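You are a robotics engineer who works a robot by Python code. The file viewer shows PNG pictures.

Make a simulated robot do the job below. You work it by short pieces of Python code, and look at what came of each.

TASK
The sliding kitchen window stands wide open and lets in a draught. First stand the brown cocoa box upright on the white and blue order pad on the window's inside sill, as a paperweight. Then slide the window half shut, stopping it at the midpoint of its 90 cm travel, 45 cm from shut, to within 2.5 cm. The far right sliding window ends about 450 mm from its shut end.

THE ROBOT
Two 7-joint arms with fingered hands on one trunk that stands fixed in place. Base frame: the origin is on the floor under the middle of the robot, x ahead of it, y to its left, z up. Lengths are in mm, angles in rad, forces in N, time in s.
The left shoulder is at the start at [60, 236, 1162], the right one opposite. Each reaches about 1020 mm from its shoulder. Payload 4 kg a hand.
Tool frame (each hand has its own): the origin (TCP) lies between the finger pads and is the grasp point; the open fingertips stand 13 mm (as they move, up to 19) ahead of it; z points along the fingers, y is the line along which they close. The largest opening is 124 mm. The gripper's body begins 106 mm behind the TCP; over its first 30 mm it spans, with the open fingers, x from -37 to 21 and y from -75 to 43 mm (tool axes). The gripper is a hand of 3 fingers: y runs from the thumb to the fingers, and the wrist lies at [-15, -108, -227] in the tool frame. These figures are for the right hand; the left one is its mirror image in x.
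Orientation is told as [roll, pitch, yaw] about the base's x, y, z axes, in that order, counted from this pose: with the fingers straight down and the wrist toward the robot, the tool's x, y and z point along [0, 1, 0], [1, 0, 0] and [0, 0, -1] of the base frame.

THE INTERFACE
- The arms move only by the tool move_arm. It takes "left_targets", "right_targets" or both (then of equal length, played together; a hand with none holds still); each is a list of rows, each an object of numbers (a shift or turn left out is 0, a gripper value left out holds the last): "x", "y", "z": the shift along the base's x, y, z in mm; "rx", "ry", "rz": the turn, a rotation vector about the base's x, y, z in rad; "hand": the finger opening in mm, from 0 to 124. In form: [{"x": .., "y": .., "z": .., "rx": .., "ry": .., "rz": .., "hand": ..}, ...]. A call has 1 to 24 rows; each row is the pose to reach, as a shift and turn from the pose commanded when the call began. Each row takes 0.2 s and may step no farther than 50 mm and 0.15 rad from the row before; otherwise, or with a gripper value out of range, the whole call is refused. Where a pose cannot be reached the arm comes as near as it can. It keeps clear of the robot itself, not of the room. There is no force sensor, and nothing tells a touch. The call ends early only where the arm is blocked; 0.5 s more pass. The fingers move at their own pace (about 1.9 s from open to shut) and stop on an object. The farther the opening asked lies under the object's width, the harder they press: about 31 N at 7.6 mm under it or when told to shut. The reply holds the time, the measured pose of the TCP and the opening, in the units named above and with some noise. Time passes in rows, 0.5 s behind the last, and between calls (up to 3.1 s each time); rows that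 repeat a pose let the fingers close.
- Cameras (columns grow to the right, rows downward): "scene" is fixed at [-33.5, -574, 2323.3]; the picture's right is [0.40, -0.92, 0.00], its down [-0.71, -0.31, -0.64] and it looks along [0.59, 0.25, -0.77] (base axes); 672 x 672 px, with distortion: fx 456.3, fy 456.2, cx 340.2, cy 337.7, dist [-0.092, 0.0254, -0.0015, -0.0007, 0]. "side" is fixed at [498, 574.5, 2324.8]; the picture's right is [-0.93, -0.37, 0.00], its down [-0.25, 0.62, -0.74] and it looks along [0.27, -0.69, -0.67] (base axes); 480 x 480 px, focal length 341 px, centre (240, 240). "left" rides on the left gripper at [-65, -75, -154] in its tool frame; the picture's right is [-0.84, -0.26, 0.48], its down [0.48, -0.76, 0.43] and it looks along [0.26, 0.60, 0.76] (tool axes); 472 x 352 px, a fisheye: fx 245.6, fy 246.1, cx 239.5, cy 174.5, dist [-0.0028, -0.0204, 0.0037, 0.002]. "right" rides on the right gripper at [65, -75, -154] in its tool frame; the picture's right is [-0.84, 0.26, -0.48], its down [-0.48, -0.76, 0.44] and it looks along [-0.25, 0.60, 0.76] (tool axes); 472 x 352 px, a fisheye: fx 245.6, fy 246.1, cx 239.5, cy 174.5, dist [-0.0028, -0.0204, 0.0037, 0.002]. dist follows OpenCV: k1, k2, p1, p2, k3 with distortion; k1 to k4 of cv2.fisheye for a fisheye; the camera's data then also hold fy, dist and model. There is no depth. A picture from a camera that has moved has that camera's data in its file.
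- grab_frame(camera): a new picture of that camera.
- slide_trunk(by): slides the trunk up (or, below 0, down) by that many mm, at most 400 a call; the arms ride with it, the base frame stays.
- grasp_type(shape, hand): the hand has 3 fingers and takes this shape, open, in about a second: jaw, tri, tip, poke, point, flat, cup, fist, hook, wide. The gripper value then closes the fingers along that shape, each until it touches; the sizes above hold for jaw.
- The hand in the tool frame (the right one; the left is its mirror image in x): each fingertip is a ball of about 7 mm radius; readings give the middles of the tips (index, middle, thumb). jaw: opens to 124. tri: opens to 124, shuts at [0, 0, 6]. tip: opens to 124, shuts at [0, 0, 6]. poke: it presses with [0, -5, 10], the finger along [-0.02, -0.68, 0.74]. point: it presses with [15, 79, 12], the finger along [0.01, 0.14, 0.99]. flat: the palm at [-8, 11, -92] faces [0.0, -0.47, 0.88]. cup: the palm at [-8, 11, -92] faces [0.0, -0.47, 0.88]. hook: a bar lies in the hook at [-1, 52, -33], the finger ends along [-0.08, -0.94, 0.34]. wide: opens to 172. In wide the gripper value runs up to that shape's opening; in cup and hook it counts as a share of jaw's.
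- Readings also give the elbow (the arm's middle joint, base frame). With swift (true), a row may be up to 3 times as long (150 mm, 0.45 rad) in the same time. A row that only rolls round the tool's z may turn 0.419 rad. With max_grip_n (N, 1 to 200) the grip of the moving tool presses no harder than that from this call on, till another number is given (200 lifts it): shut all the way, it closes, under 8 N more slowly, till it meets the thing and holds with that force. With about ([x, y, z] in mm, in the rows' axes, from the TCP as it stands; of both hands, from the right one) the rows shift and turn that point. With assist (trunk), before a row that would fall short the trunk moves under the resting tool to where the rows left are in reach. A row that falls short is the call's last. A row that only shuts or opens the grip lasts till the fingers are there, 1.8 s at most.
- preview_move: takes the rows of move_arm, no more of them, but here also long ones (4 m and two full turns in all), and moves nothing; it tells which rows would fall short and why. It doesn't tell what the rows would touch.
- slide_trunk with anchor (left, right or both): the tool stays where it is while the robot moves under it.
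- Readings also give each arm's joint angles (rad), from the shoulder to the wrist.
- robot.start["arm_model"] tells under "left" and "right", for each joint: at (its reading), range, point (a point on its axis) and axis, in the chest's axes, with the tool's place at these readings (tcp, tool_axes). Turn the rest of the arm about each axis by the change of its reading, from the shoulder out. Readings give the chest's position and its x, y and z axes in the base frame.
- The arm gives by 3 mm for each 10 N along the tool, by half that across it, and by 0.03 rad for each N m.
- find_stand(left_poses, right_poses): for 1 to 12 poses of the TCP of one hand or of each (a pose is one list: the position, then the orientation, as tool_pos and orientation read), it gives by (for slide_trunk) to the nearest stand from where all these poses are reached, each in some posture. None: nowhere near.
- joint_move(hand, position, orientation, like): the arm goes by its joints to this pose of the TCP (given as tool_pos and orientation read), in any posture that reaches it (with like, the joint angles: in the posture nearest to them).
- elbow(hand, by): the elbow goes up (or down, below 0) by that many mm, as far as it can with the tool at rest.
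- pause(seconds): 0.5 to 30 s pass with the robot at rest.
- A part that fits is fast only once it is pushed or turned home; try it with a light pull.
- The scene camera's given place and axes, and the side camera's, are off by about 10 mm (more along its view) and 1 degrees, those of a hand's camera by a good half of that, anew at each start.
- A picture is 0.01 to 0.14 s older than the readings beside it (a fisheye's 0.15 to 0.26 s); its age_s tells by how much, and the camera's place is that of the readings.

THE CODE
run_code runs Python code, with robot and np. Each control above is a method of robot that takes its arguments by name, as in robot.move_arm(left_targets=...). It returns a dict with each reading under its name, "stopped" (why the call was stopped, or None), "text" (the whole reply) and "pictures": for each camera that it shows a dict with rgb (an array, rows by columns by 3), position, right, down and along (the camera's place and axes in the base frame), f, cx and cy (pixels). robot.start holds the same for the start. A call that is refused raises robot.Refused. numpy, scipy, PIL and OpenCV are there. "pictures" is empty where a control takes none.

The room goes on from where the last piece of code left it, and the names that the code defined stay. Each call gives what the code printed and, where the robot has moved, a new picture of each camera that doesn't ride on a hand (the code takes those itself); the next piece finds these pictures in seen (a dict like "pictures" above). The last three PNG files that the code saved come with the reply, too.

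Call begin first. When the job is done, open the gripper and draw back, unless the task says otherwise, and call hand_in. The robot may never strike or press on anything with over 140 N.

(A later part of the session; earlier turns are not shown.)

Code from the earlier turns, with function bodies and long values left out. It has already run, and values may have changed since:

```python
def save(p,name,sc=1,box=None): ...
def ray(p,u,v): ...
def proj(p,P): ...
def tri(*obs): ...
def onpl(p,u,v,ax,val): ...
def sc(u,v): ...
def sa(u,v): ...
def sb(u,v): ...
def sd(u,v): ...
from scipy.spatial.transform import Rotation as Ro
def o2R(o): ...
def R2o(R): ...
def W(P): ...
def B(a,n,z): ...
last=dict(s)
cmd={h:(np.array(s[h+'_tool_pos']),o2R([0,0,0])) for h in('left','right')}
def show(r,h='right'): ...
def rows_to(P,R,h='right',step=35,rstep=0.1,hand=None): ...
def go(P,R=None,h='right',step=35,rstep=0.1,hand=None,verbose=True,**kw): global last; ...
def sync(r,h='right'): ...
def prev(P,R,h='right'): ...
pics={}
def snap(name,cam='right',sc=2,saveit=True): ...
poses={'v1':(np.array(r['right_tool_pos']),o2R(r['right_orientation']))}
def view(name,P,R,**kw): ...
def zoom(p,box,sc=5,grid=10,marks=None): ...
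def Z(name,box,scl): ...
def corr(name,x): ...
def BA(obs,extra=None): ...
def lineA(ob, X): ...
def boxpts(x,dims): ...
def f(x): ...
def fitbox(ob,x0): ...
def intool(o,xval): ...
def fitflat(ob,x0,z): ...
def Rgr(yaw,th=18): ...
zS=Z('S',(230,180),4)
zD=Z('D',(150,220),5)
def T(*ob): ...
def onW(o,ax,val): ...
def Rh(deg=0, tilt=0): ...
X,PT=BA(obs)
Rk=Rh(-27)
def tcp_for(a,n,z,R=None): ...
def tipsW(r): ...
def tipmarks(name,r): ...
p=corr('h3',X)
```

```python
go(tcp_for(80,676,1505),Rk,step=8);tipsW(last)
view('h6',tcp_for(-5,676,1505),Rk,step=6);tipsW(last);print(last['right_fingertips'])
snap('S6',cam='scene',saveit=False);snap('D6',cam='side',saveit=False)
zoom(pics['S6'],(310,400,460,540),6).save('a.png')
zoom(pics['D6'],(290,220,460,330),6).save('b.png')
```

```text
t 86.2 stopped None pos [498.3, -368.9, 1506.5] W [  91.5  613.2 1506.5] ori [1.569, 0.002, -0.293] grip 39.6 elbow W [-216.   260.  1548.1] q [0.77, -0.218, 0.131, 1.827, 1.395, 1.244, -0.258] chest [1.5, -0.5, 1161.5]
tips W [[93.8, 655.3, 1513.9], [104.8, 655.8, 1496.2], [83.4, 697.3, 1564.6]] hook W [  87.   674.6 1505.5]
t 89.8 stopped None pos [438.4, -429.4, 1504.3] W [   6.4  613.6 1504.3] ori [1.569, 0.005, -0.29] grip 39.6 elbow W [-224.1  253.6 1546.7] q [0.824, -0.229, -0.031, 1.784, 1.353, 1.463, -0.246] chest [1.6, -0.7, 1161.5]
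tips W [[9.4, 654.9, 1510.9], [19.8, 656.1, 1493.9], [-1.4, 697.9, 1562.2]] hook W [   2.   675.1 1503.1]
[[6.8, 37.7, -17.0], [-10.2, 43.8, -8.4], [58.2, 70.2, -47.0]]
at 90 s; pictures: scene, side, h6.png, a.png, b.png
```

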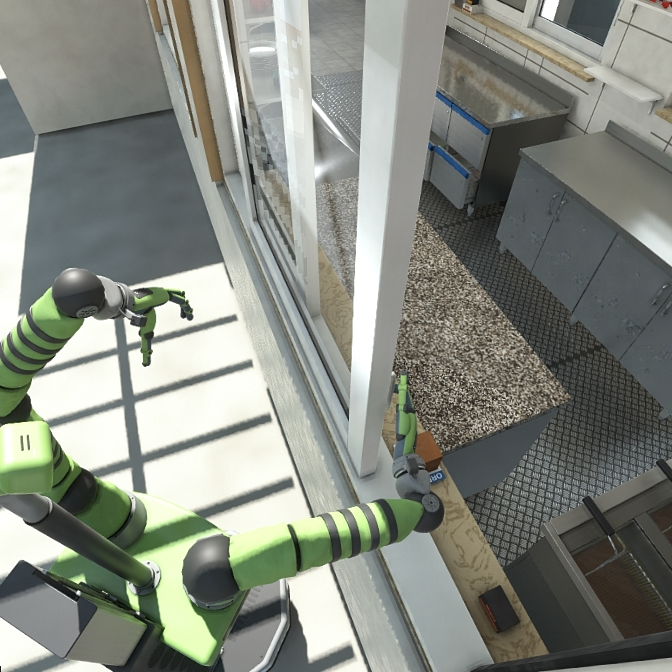

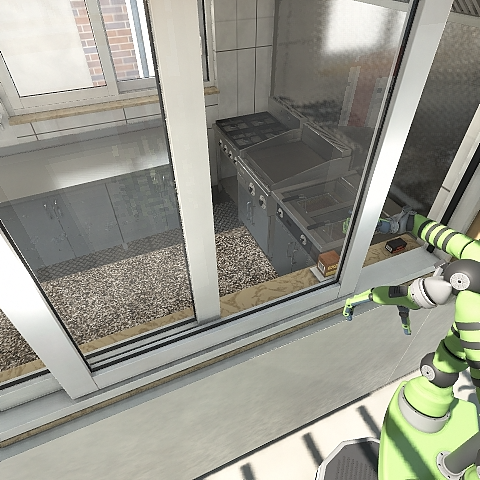

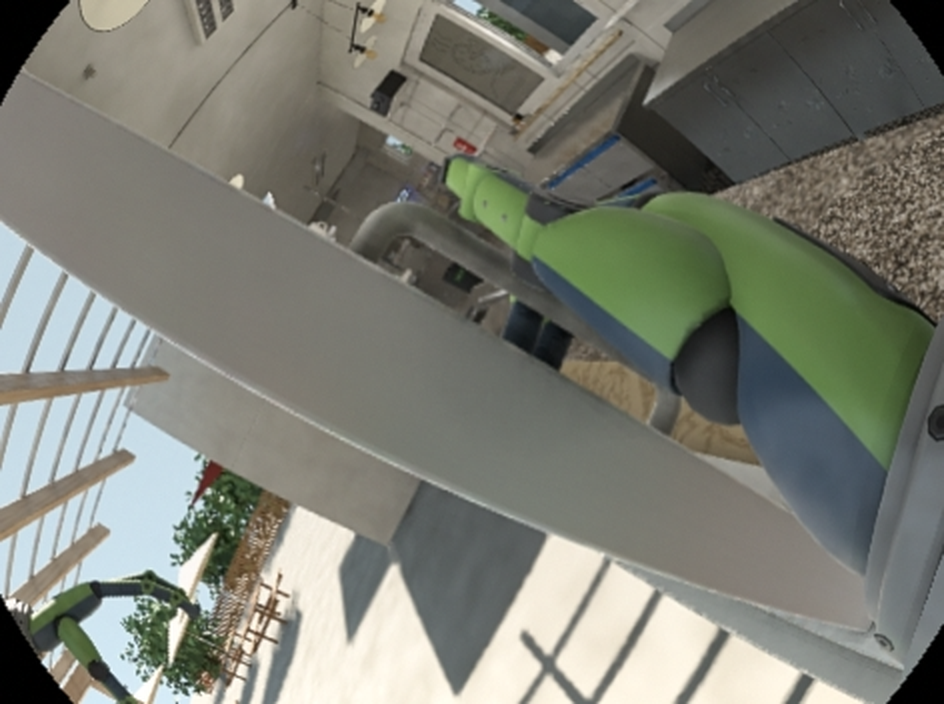

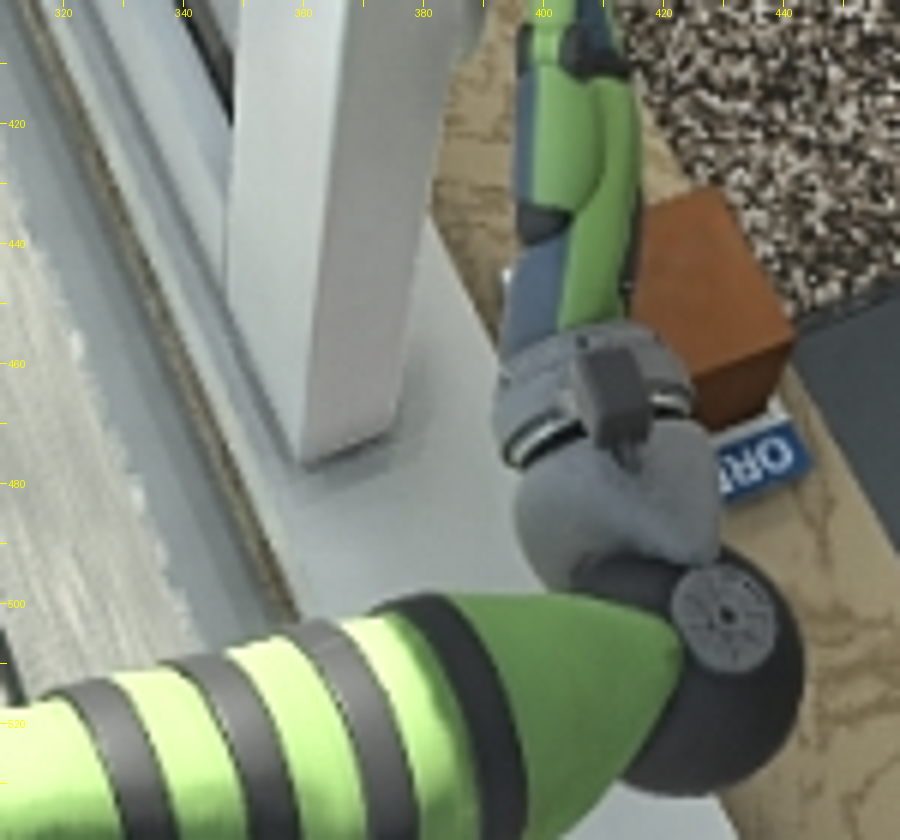

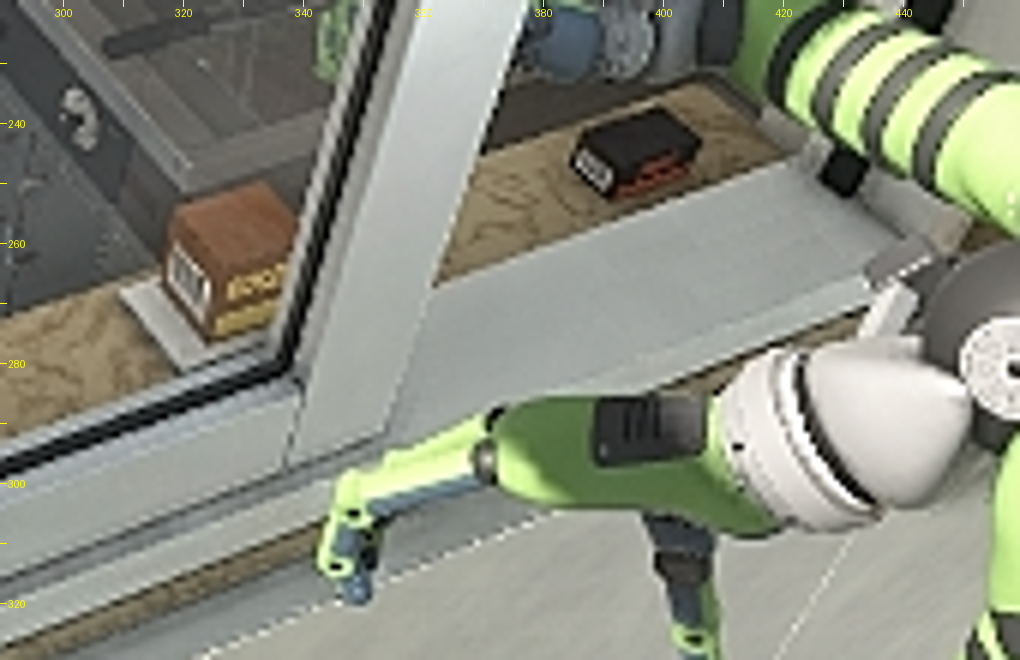

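```python
s6=Z('S6',(310,400),6);d6=Z('D6',(290,220),6)
print('lead outer',T(s6(304,463),d6(388,430)),onW(s6(304,463),2,1199),onW(s6(395,428),2,1199),onW(d6(388,430),2,1199))
print('start, same way',onW(zS(305,698),2,1199),onW(zS(357,685),2,1199),onW(zD(568,535),2,1199))
j=Z('v1',(240,240),5)
print('jamb in v1',[onW(j(*u),2,1193) for u in [(302,318),(313,256),(318,330),(305,410),(292,480)]])
zoom(pics['D6'],(0,280,240,450),5).save('a.png')
zoom(pics['v4'],(300,190,420,290),8).save('b.png')
zoom(pics['D6'],(400,215,470,285),12).save('c.png')
```

```text
lead outer (array([ -39.5,  599.8, 1201.9]), [2.4, 2.4]) [ -37.5  602.7 1199. ] [ -37.4  645.6 1199. ] [ -41.9  598.9 1199. ]
start, same way [ 387.8  601.3 1199. ] [ 385.1  643.1 1199. ] [ 387.   598.2 1199. ]
jamb in v1 [array([-514.4,  648.1, 1193. ]), array([-514.2,  673.2, 1193. ]), array([-523.6,  645.2, 1193. ]), array([-524.9,  613.1, 1193. ]), array([-525.8,  585.1, 1193. ])]
at 90 s; pictures: a.png, b.png, c.png
```

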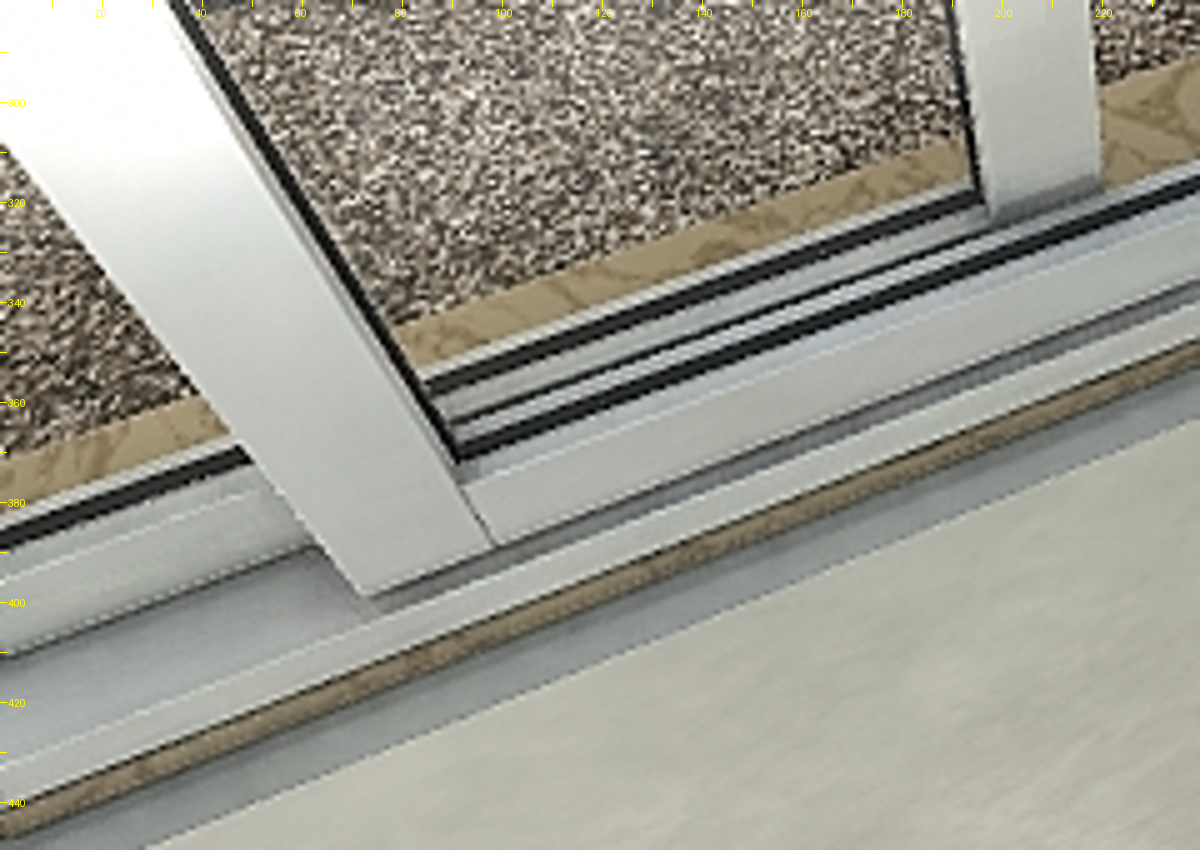

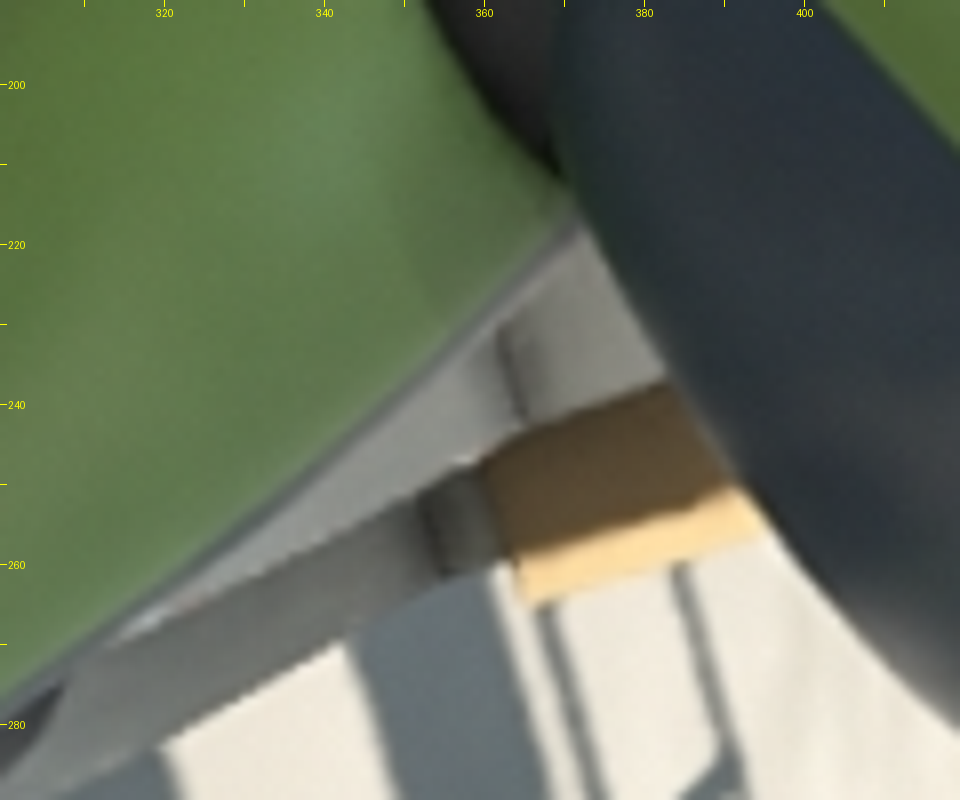

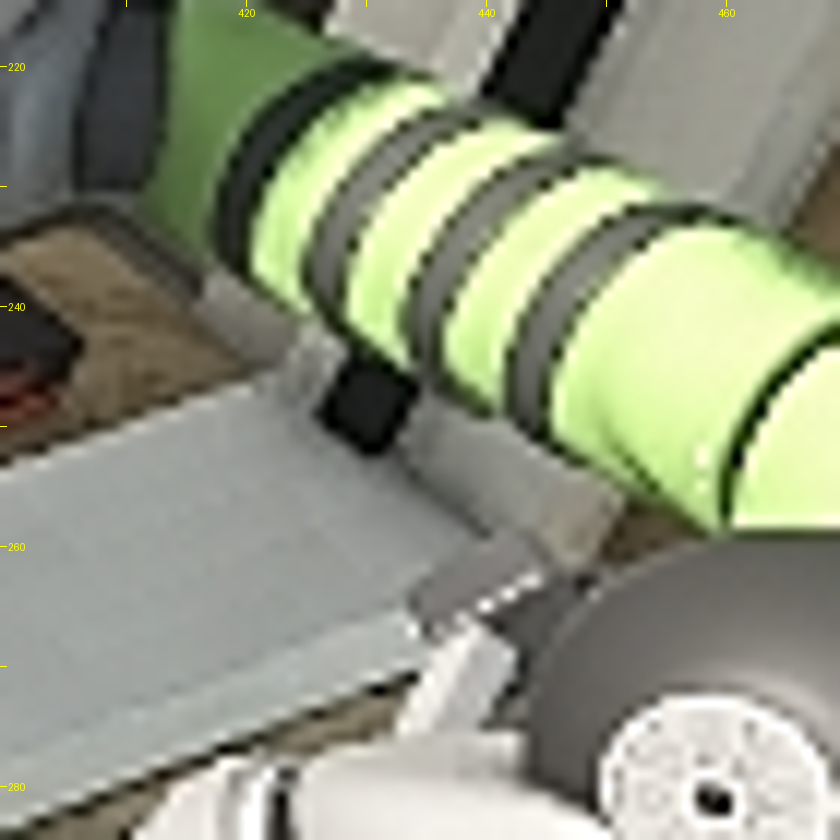

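```python
d7=Z('D6',(0,280),5)
print('trailing stile',onW(d7(368,597),2,1199),onW(d7(497,545),2,1199),'inner pane stile',onW(d7(1103,185),1,650),onW(d7(989,215),1,650))
view('h7',tcp_for(-34,676,1505),Rk,step=3);tipsW(last)
snap('S7',cam='scene',saveit=False)
zoom(pics['S7'],(310,400,460,540),6).save('a.png')
```

```text
trailing stile [1077.2  601.6 1199. ] [ 995.8  603.1 1199. ] inner pane stile [ 540.2  650.  1284.7] [ 626.4  650.  1297.9]
t 92.9 stopped None pos [418.2, -449.8, 1507.0] W [ -22.3  613.8 1507. ] ori [1.569, 0.004, -0.293] grip 39.6 elbow W [-222.1  259.3 1546.9] q [0.84, -0.22, -0.086, 1.754, 1.342, 1.536, -0.243] chest [1.5, -0.5, 1161.5]
tips W [[-19.0, 655.3, 1513.9], [-9.1, 656.3, 1496.6], [-30.4, 698.0, 1565.0]] hook W [ -26.8  675.2 1505.9]
at 93 s; pictures: scene, side, h7.png, a.png
```

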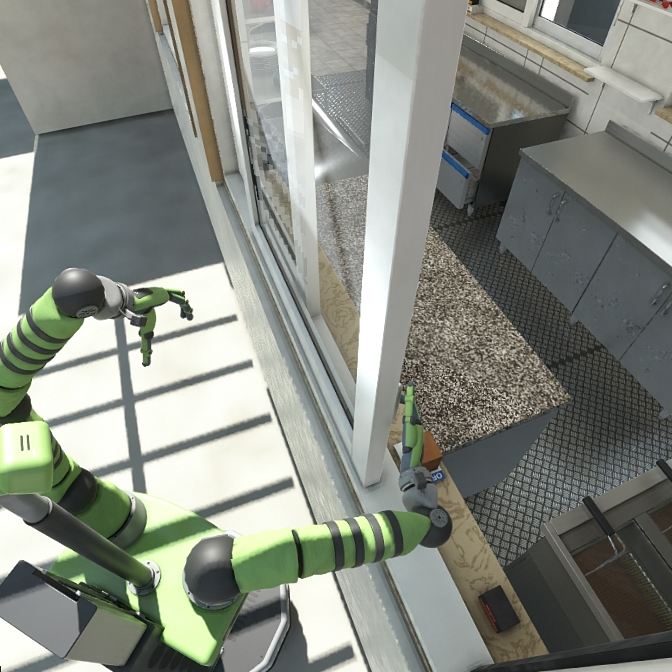

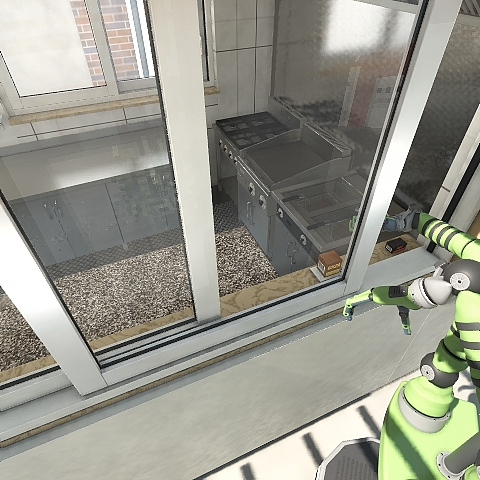

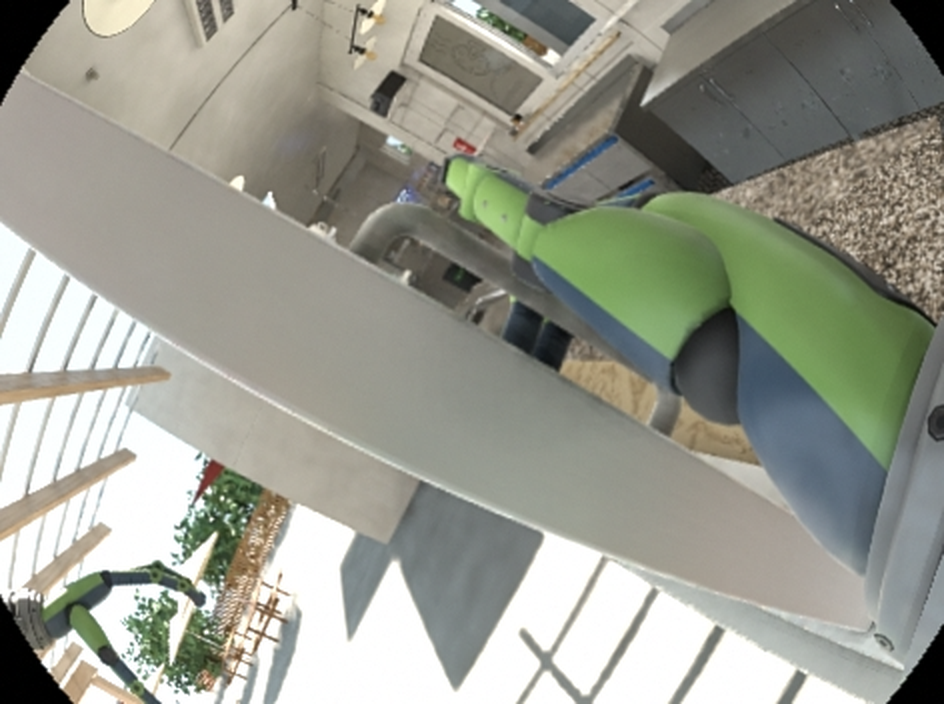

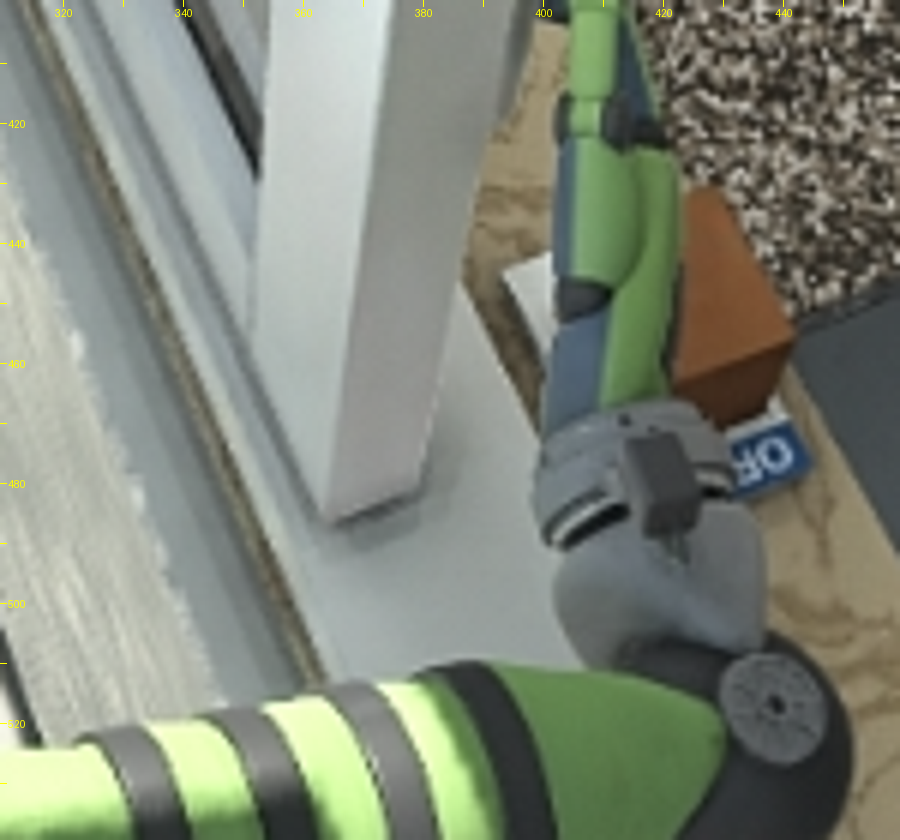

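```python
s7=Z('S7',(310,400),6)
print(onW(s7(331,523),2,1199),onW(s7(421,484),2,1199))
go(tcp_for(-19,677,1505),Rk,step=3);tipsW(last)
view('h8',tcp_for(-18,735,1505),Rk,step=6);tipsW(last)
```

```text
[ -66.3  602.9 1199. ] [ -64.7  645.6 1199. ]
t 95.3 stopped None pos [426.5, -443.2, 1506.3] W [ -11.8  615.  1506.3] ori [1.57, 0.001, -0.314] grip 40.0 elbow W [-221.3  249.8 1542.7] q [0.831, -0.232, -0.066, 1.778, 1.353, 1.484, -0.248] chest [0.4, -1.3, 1161.1]
tips W [[-9.6, 657.4, 1513.7], [0.6, 657.8, 1496.1], [-21.7, 698.9, 1564.5]] hook W [ -17.6  676.3 1505.3]
t 97.9 stopped None pos [468.6, -483.8, 1506.8] W [ -10.7  673.4 1506.8] ori [1.57, 0.001, -0.314] grip 40.0 elbow W [-225.4  308.8 1532.6] q [0.815, -0.089, -0.066, 1.606, 1.36, 1.475, -0.216] chest [0.5, -1.5, 1161.1]
tips W [[-8.5, 715.9, 1514.2], [1.6, 716.3, 1496.6], [-20.7, 757.4, 1565.0]] hook W [ -16.5  734.8 1505.8]
at 98 s; pictures: scene, side, h8.png
```

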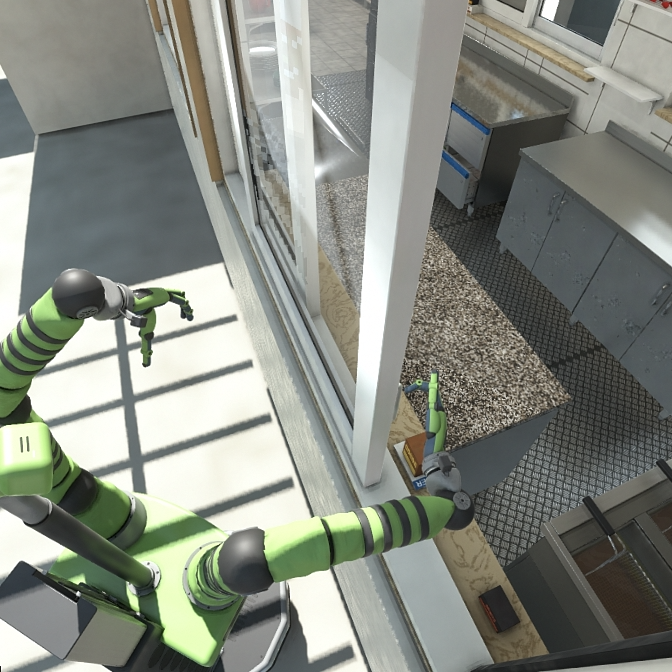

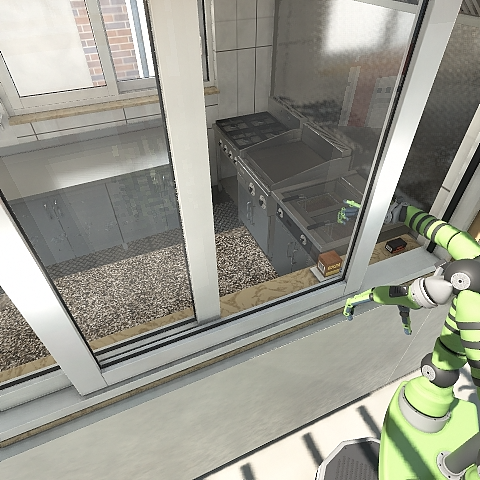

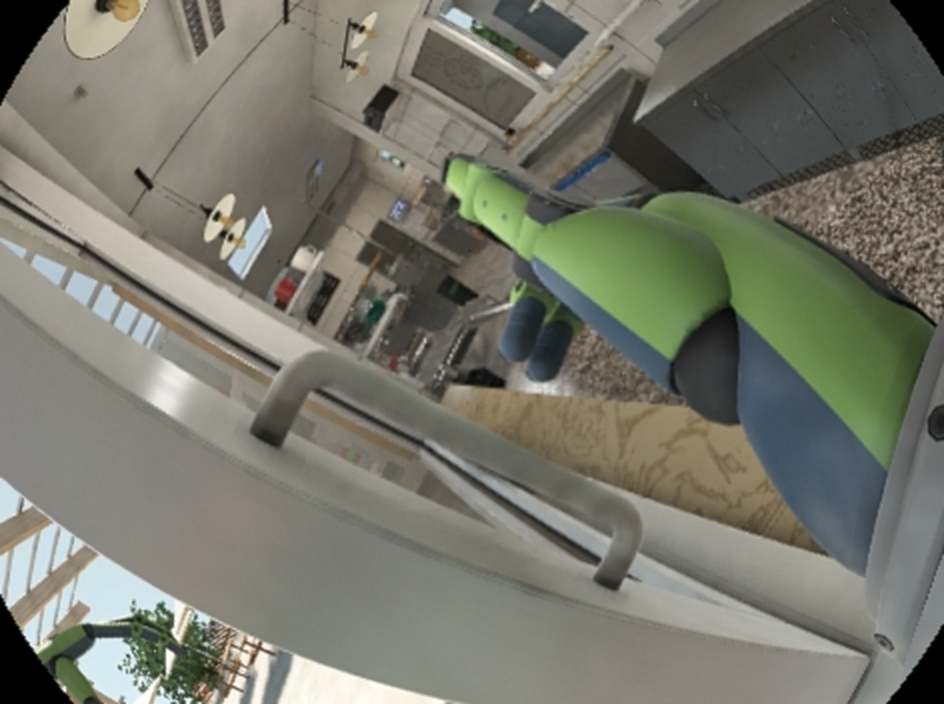

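```python
wr=np.array([-15,-108,-227.])
handpts=np.array([[x,y,z] for x in(-28,66) for y in (30,90) for z in(-60,12)]+[[0,-77,12],[65,-75,-154],[95,-95,-154],[-15,-108,-227],[-30,-46,-106],[-30,47,-140]],float)
def sweep(P0,R0_,P1,R1):
    rv=Ro.from_matrix(R1@R0_.T).as_rotvec()
    for t in np.linspace(0,1,5):
        R=Ro.from_rotvec(rv*t).as_matrix()@R0_;P=P0+(P1-P0)*t
        Ws=np.array([W(P+R@h) for h in handpts]);m=(Ws[:,1]<700)&(Ws[:,1]>560)
        print(round(t,2),'wrist',W(P+R@wr),'a-range in frame zone',(Ws[m,0].min(),Ws[m,0].max()) if m.any() else None,'zmin',Ws[:,2].min())
def byw(a,n,z,R): return B(a,n,z)-R@wr
Ra=Rh(10);Pa=byw(-300,660,1500,Ra)
Rd=o2R([0,0,np.radians(-45)]);Pd=B(-270,700,1400)
sweep(*cmd['right'],Pa,Ra);sweep(Pa,Ra,Pd,Rd)
prev(Pa,Ra)
r=go(Pa,Ra,step=20,rstep=0.07)
prev(Pd,Rd)
```

```text
0.0 wrist [-263.5  680.5 1491. ] a-range in frame zone (np.float64(-263.5), np.float64(12.1)) zmin 1476.0
0.25 wrist [-282.1  673.1 1493.2] a-range in frame zone (np.float64(-282.1), np.float64(-45.0)) zmin 1478.2
0.5 wrist [-294.2  666.5 1495.5] a-range in frame zone (np.float64(-294.2), np.float64(-53.2)) zmin 1480.5
0.75 wrist [-300.   661.8 1497.8] a-range in frame zone (np.float64(-300.0), np.float64(-61.4)) zmin 1482.8
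1.0 wrist [-300.  660. 1500.] a-range in frame zone (np.float64(-300.0), np.float64(-230.4)) zmin 1485.0
0.0 wrist [-300.  660. 1500.] a-range in frame zone (np.float64(-300.0), np.float64(-230.4)) zmin 1485.0
0.25 wrist [-337.7  641.5 1556.2] a-range in frame zone (np.float64(-337.7), np.float64(-230.7)) zmin 1456.6
0.5 wrist [-343.2  625.1 1603.4] a-range in frame zone (np.float64(-343.2), np.float64(-167.5)) zmin 1430.3
0.75 wrist [-322.3  609.1 1629.8] a-range in frame zone (np.float64(-322.3), np.float64(-193.4)) zmin 1407.8
1.0 wrist [-285.  592. 1627.] a-range in frame zone (np.float64(-300.0), np.float64(-175.0)) zmin 1388.0
every row is in reach
right fingertips at the last pose, as now bent (base frame): [[511.0, -677.0, 1523.0], [521.0, -676.0, 1506.0], [506.0, -721.0, 1574.0]]
t 101.4 stopped None pos [502.4, -635.7, 1513.8] W [ -94.3  804.8 1513.8] ori [1.569, 0.006, -0.96] grip 40.0 elbow W [-223.   293.  1537.4] q [0.86, -0.131, -0.112, 1.613, 1.503, 0.939, -0.246] chest [0.4, -1.5, 1161.1]
every row is in reach
right fingertips at the last pose, as now bent (base frame): [[337.0, -706.0, 1418.0], [328.0, -721.0, 1410.0], [396.0, -694.0, 1448.0]]
at 101 s; pictures: scene, side
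```

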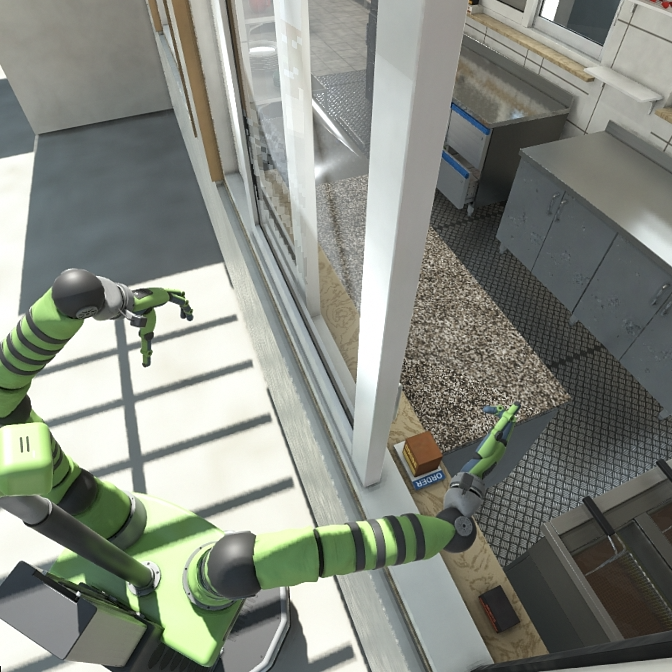

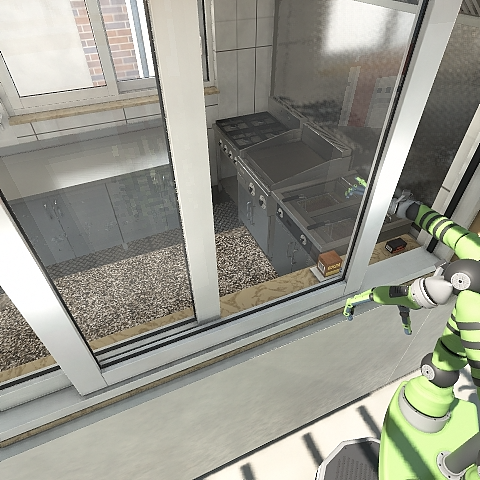

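```python
view('g1',Pd,Rd,step=20,rstep=0.08)
view('g2',B(-310,600,1340),Rd,step=20)
view('g3',B(-330,520,1360),o2R([0,0,np.radians(-85)]),step=20,rstep=0.08)
```

```text
t 106.0 stopped None pos [304.8, -683.1, 1401.3] W [-267.5  698.6 1401.3] ori [0.002, 0.0, -0.787] grip 40.0 elbow W [-191.3  235.9 1555. ] q [1.121, -0.295, 0.136, 1.471, 0.012, 1.04, -0.272] chest [0.3, -1.2, 1161.5]
t 108.9 stopped None pos [206.6, -642.6, 1341.0] W [-308.3  600.5 1341. ] ori [0.001, 0.001, -0.786] grip 40.0 elbow W [-176.9  152.2 1554.1] q [1.087, -0.513, -0.073, 1.82, 0.117, 0.923, -0.496] chest [-0.0, -1.0, 1161.2]
t 111.8 stopped None pos [135.7, -597.2, 1360.6] W [-326.3  518.2 1360.6] ori [0.002, 0.001, -1.48] grip 40.0 elbow W [ -45.3  131.9 1545. ] q [1.546, -0.73, 0.12, 1.941, 0.005, 0.934, 0.056] chest [0.7, -0.5, 1161.8]
at 112 s; pictures: scene, side, g1.png, g2.png, g3.png
```

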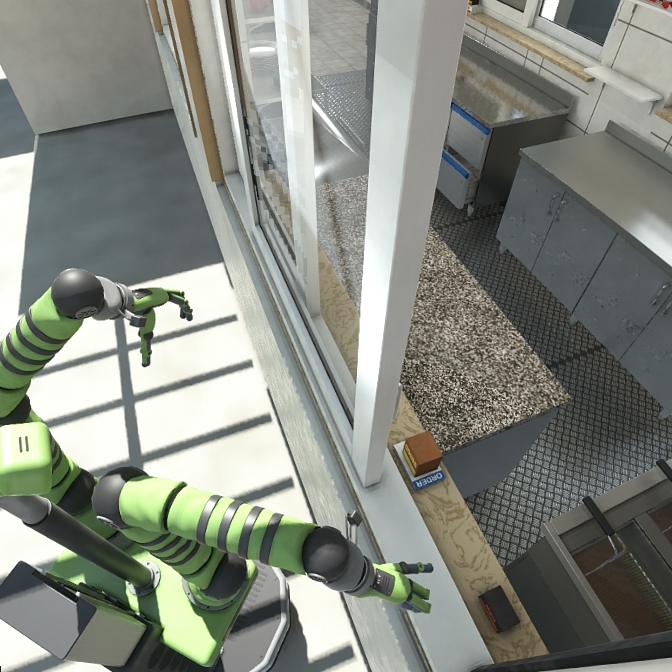

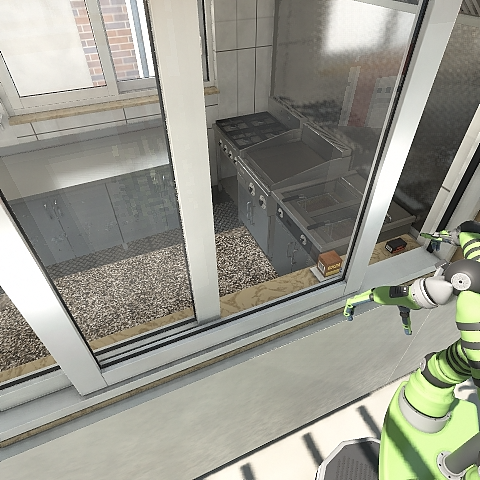

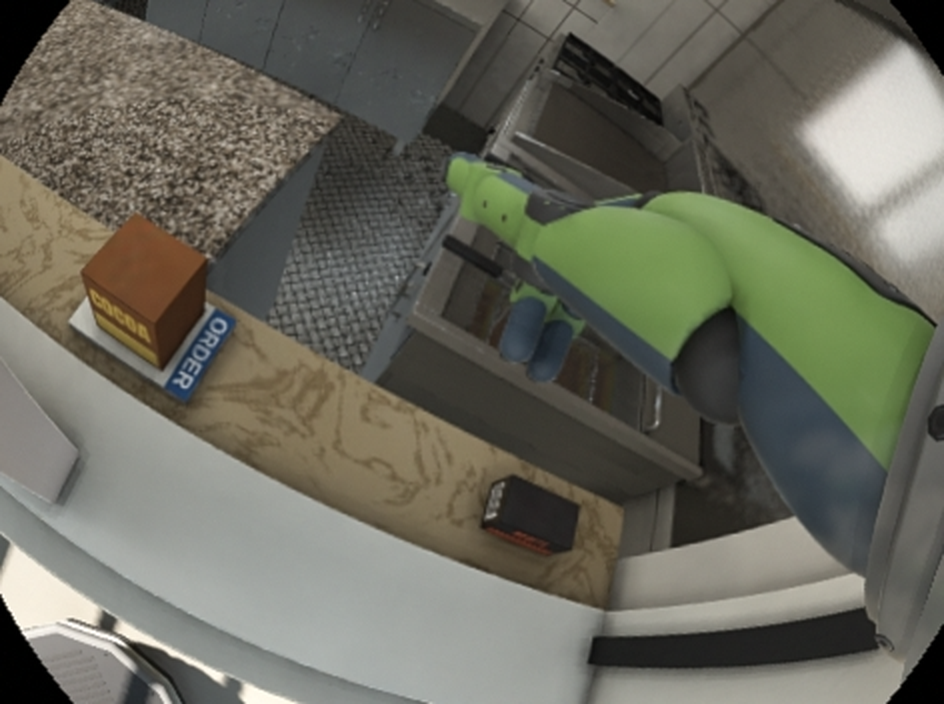

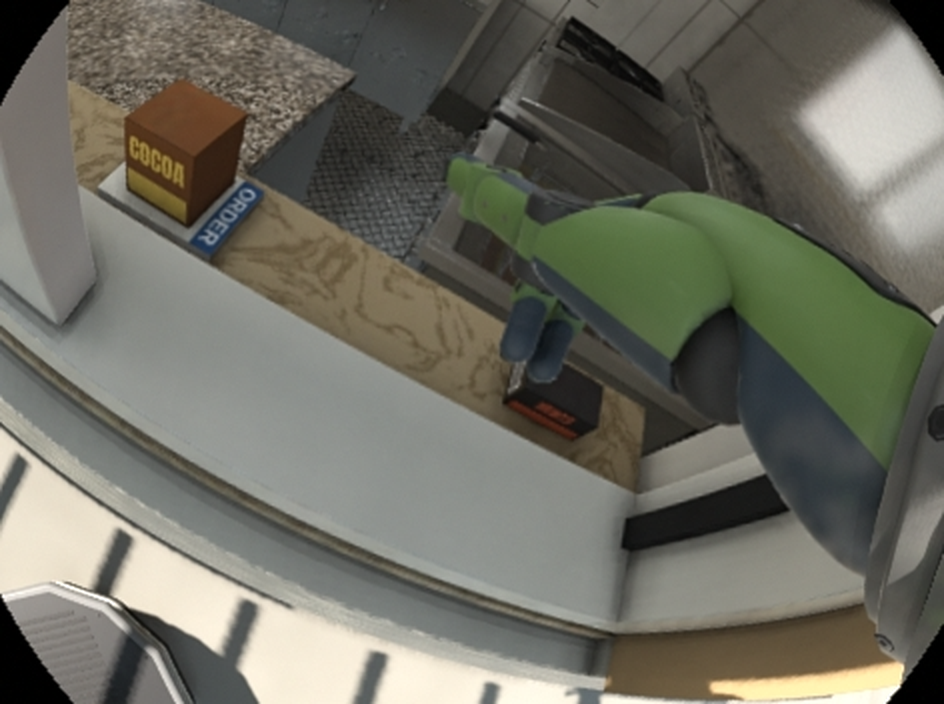

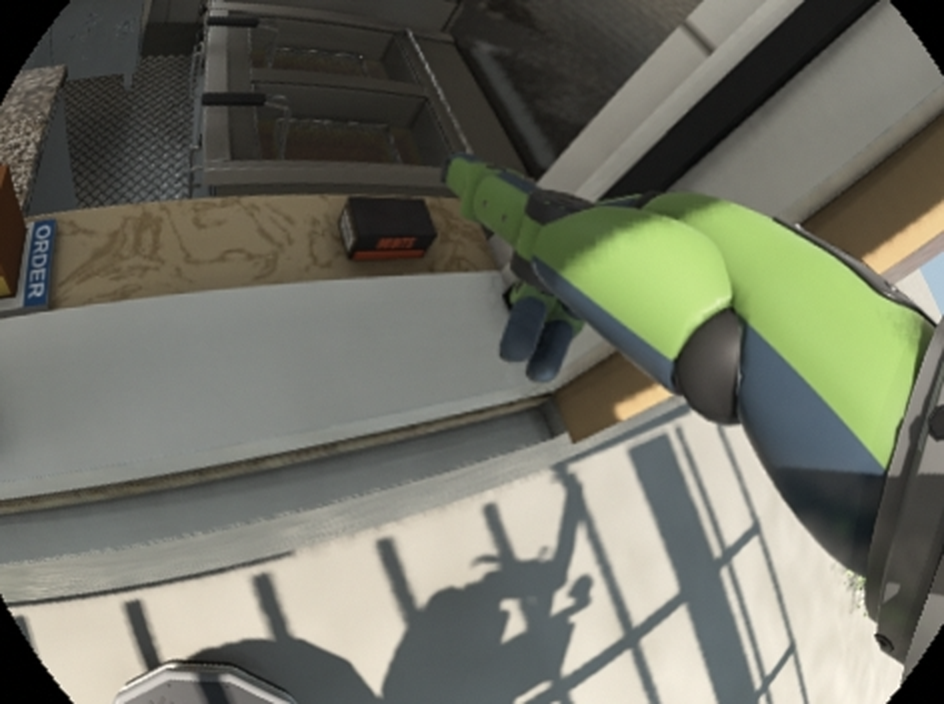

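```python
g1=Z('g1',(0,0),2);g2=Z('g2',(0,0),2);g3=Z('g3',(0,0),2)
print('sash in',T(g1(79,454),g2(96,277),s7(421,484)))
print('sash out',T(g1(56,503),g2(58,324),s7(331,523)))
print('seal outer',T(g1(589,663),g2(622,548),j(302,318)))
print('seal inner',T(g1(593,638),g2(625,520),j(313,256),g3(503,293)))
print('jamb inner corner',T(g1(606,611),g2(637,493),g3(499,270)))
print('jamb foot',[onW(o,2,1193) for o in (g2(627,570),g2(620,615),g1(592,690),g3(548,390))])
print('box',T(g1(136,214),g2(181,79)),T(g1(207,258),g2(246,111)),T(g1(155,322),g2(194,153)),T(g1(81,271),g2(125,116)),T(g1(161,369),g2(188,226)))
print('pad',T(g1(69,322),g2(99,185)),T(g1(187,401),g2(210,256)),T(g1(236,319),g2(264,192)))
```

```text
sash in (array([ -66.5,  643.8, 1199.1]), [1.7, 0.6, 2.3])
sash out (array([ -67. ,  602. , 1198.8]), [1.8, 1.6, 1.2])
seal outer (array([-520.5,  650. , 1186. ]), [0.4, 0.4, 0.3])
seal inner (array([-513.3,  673.5, 1194.3]), [1.1, 1.8, 0.7, 2.8])
jamb inner corner (array([-526.5,  704.1, 1189.6]), [0.7, 0.4, 1.2])
jamb foot [array([-523.4,  630.2, 1193. ]), array([-524.,  591., 1193.]), array([-526.1,  624.1, 1193. ]), array([-523.,  575., 1193.])]
box (array([  -3.5,  812.7, 1237.2]), [0.2, 0.2]) (array([ -80.3,  809.8, 1240.1]), [0.5, 0.5]) (array([ -79.1,  744.6, 1240.3]), [0.0, 0.0]) (array([-1.2000e+00,  7.4650e+02,  1.2379e+03]), [0.2, 0.2]) (array([ -76.2,  745.5, 1155.1]), [0.7, 0.7])
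pad (array([  24.2,  732.4, 1158.5]), [0.5, 0.5]) (array([-108.9,  735.2, 1148.8]), [0.1, 0.1]) (array([-106.3,  826.6, 1146.7]), [0.4, 0.4])
at 112 s; pictures: none, as the robot has not moved
```

```python
prev(B(-200,430,1520),o2R([0,0,np.radians(-35)]))
go(B(-200,430,1520),o2R([0,0,np.radians(-35)]),step=25,rstep=0.08)
r=robot.grasp_type(shape='jaw',hand='right')
r=robot.move_arm(right_targets=[{'hand':124}]);show(r)
robot.pause(seconds=3)
snap('S9',cam='scene',saveit=False);snap('gf')
zoom(pics['S9'],(310,400,460,540),6,marks=[(s7(331,523)[1:]),(s7(421,484)[1:])]).save('a.png')
```

```text
every row is in reach
right fingertips at the last pose, as now bent (base frame): [[199.0, -460.0, 1538.0], [192.0, -476.0, 1530.0], [255.0, -437.0, 1568.0]]
t 115.6 stopped None pos [164.4, -444.3, 1520.2] W [-197.9  430.4 1520.2] ori [-0.001, 0.004, -0.611] grip 40.0 elbow W [-138.    42.6 1524.4] q [1.049, -0.806, 0.08, 1.539, 0.122, 1.522, -0.403] chest [0.3, -0.3, 1162.3]
t 116.9 stopped None pos [164.6, -444.8, 1519.8] W [-198.1  430.9 1519.8] ori [-0.001, 0.004, -0.611] grip 116.0 elbow W [-138.    42.6 1524.4] q [1.049, -0.806, 0.08, 1.541, 0.122, 1.52, -0.405] chest [0.3, -0.3, 1162.3]
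at 120 s; pictures: scene, side, gf.png, a.png
```

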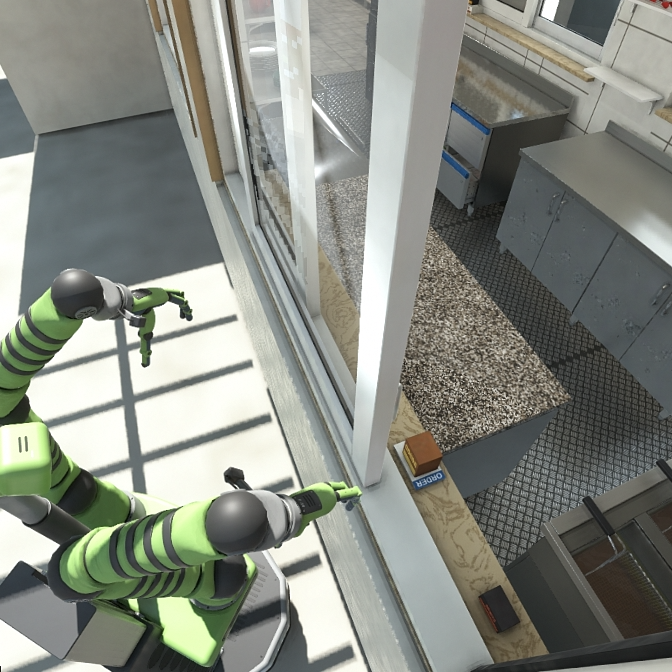

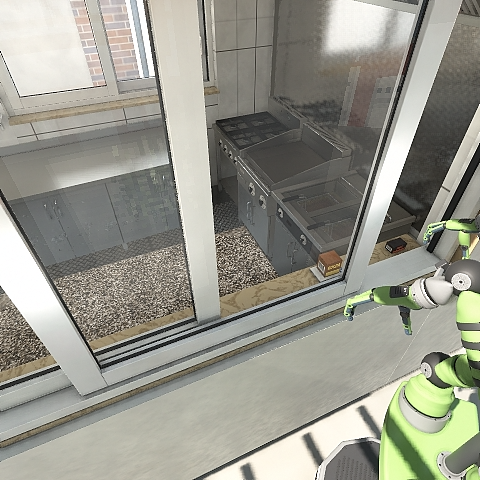

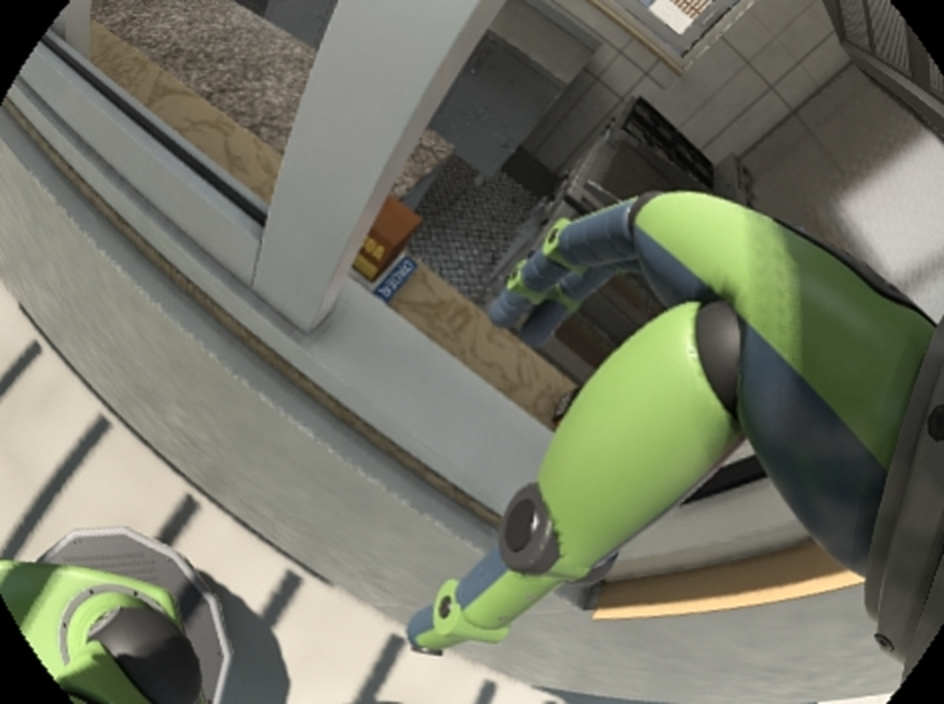

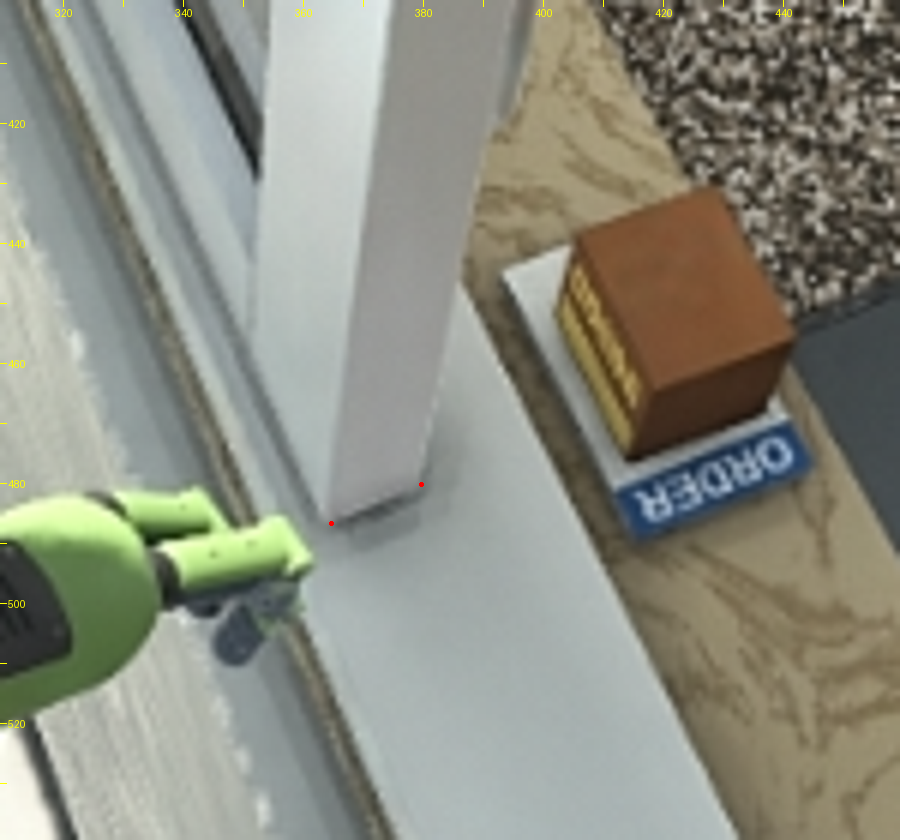

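Request:
hand_in()

```text
Handed in.
```

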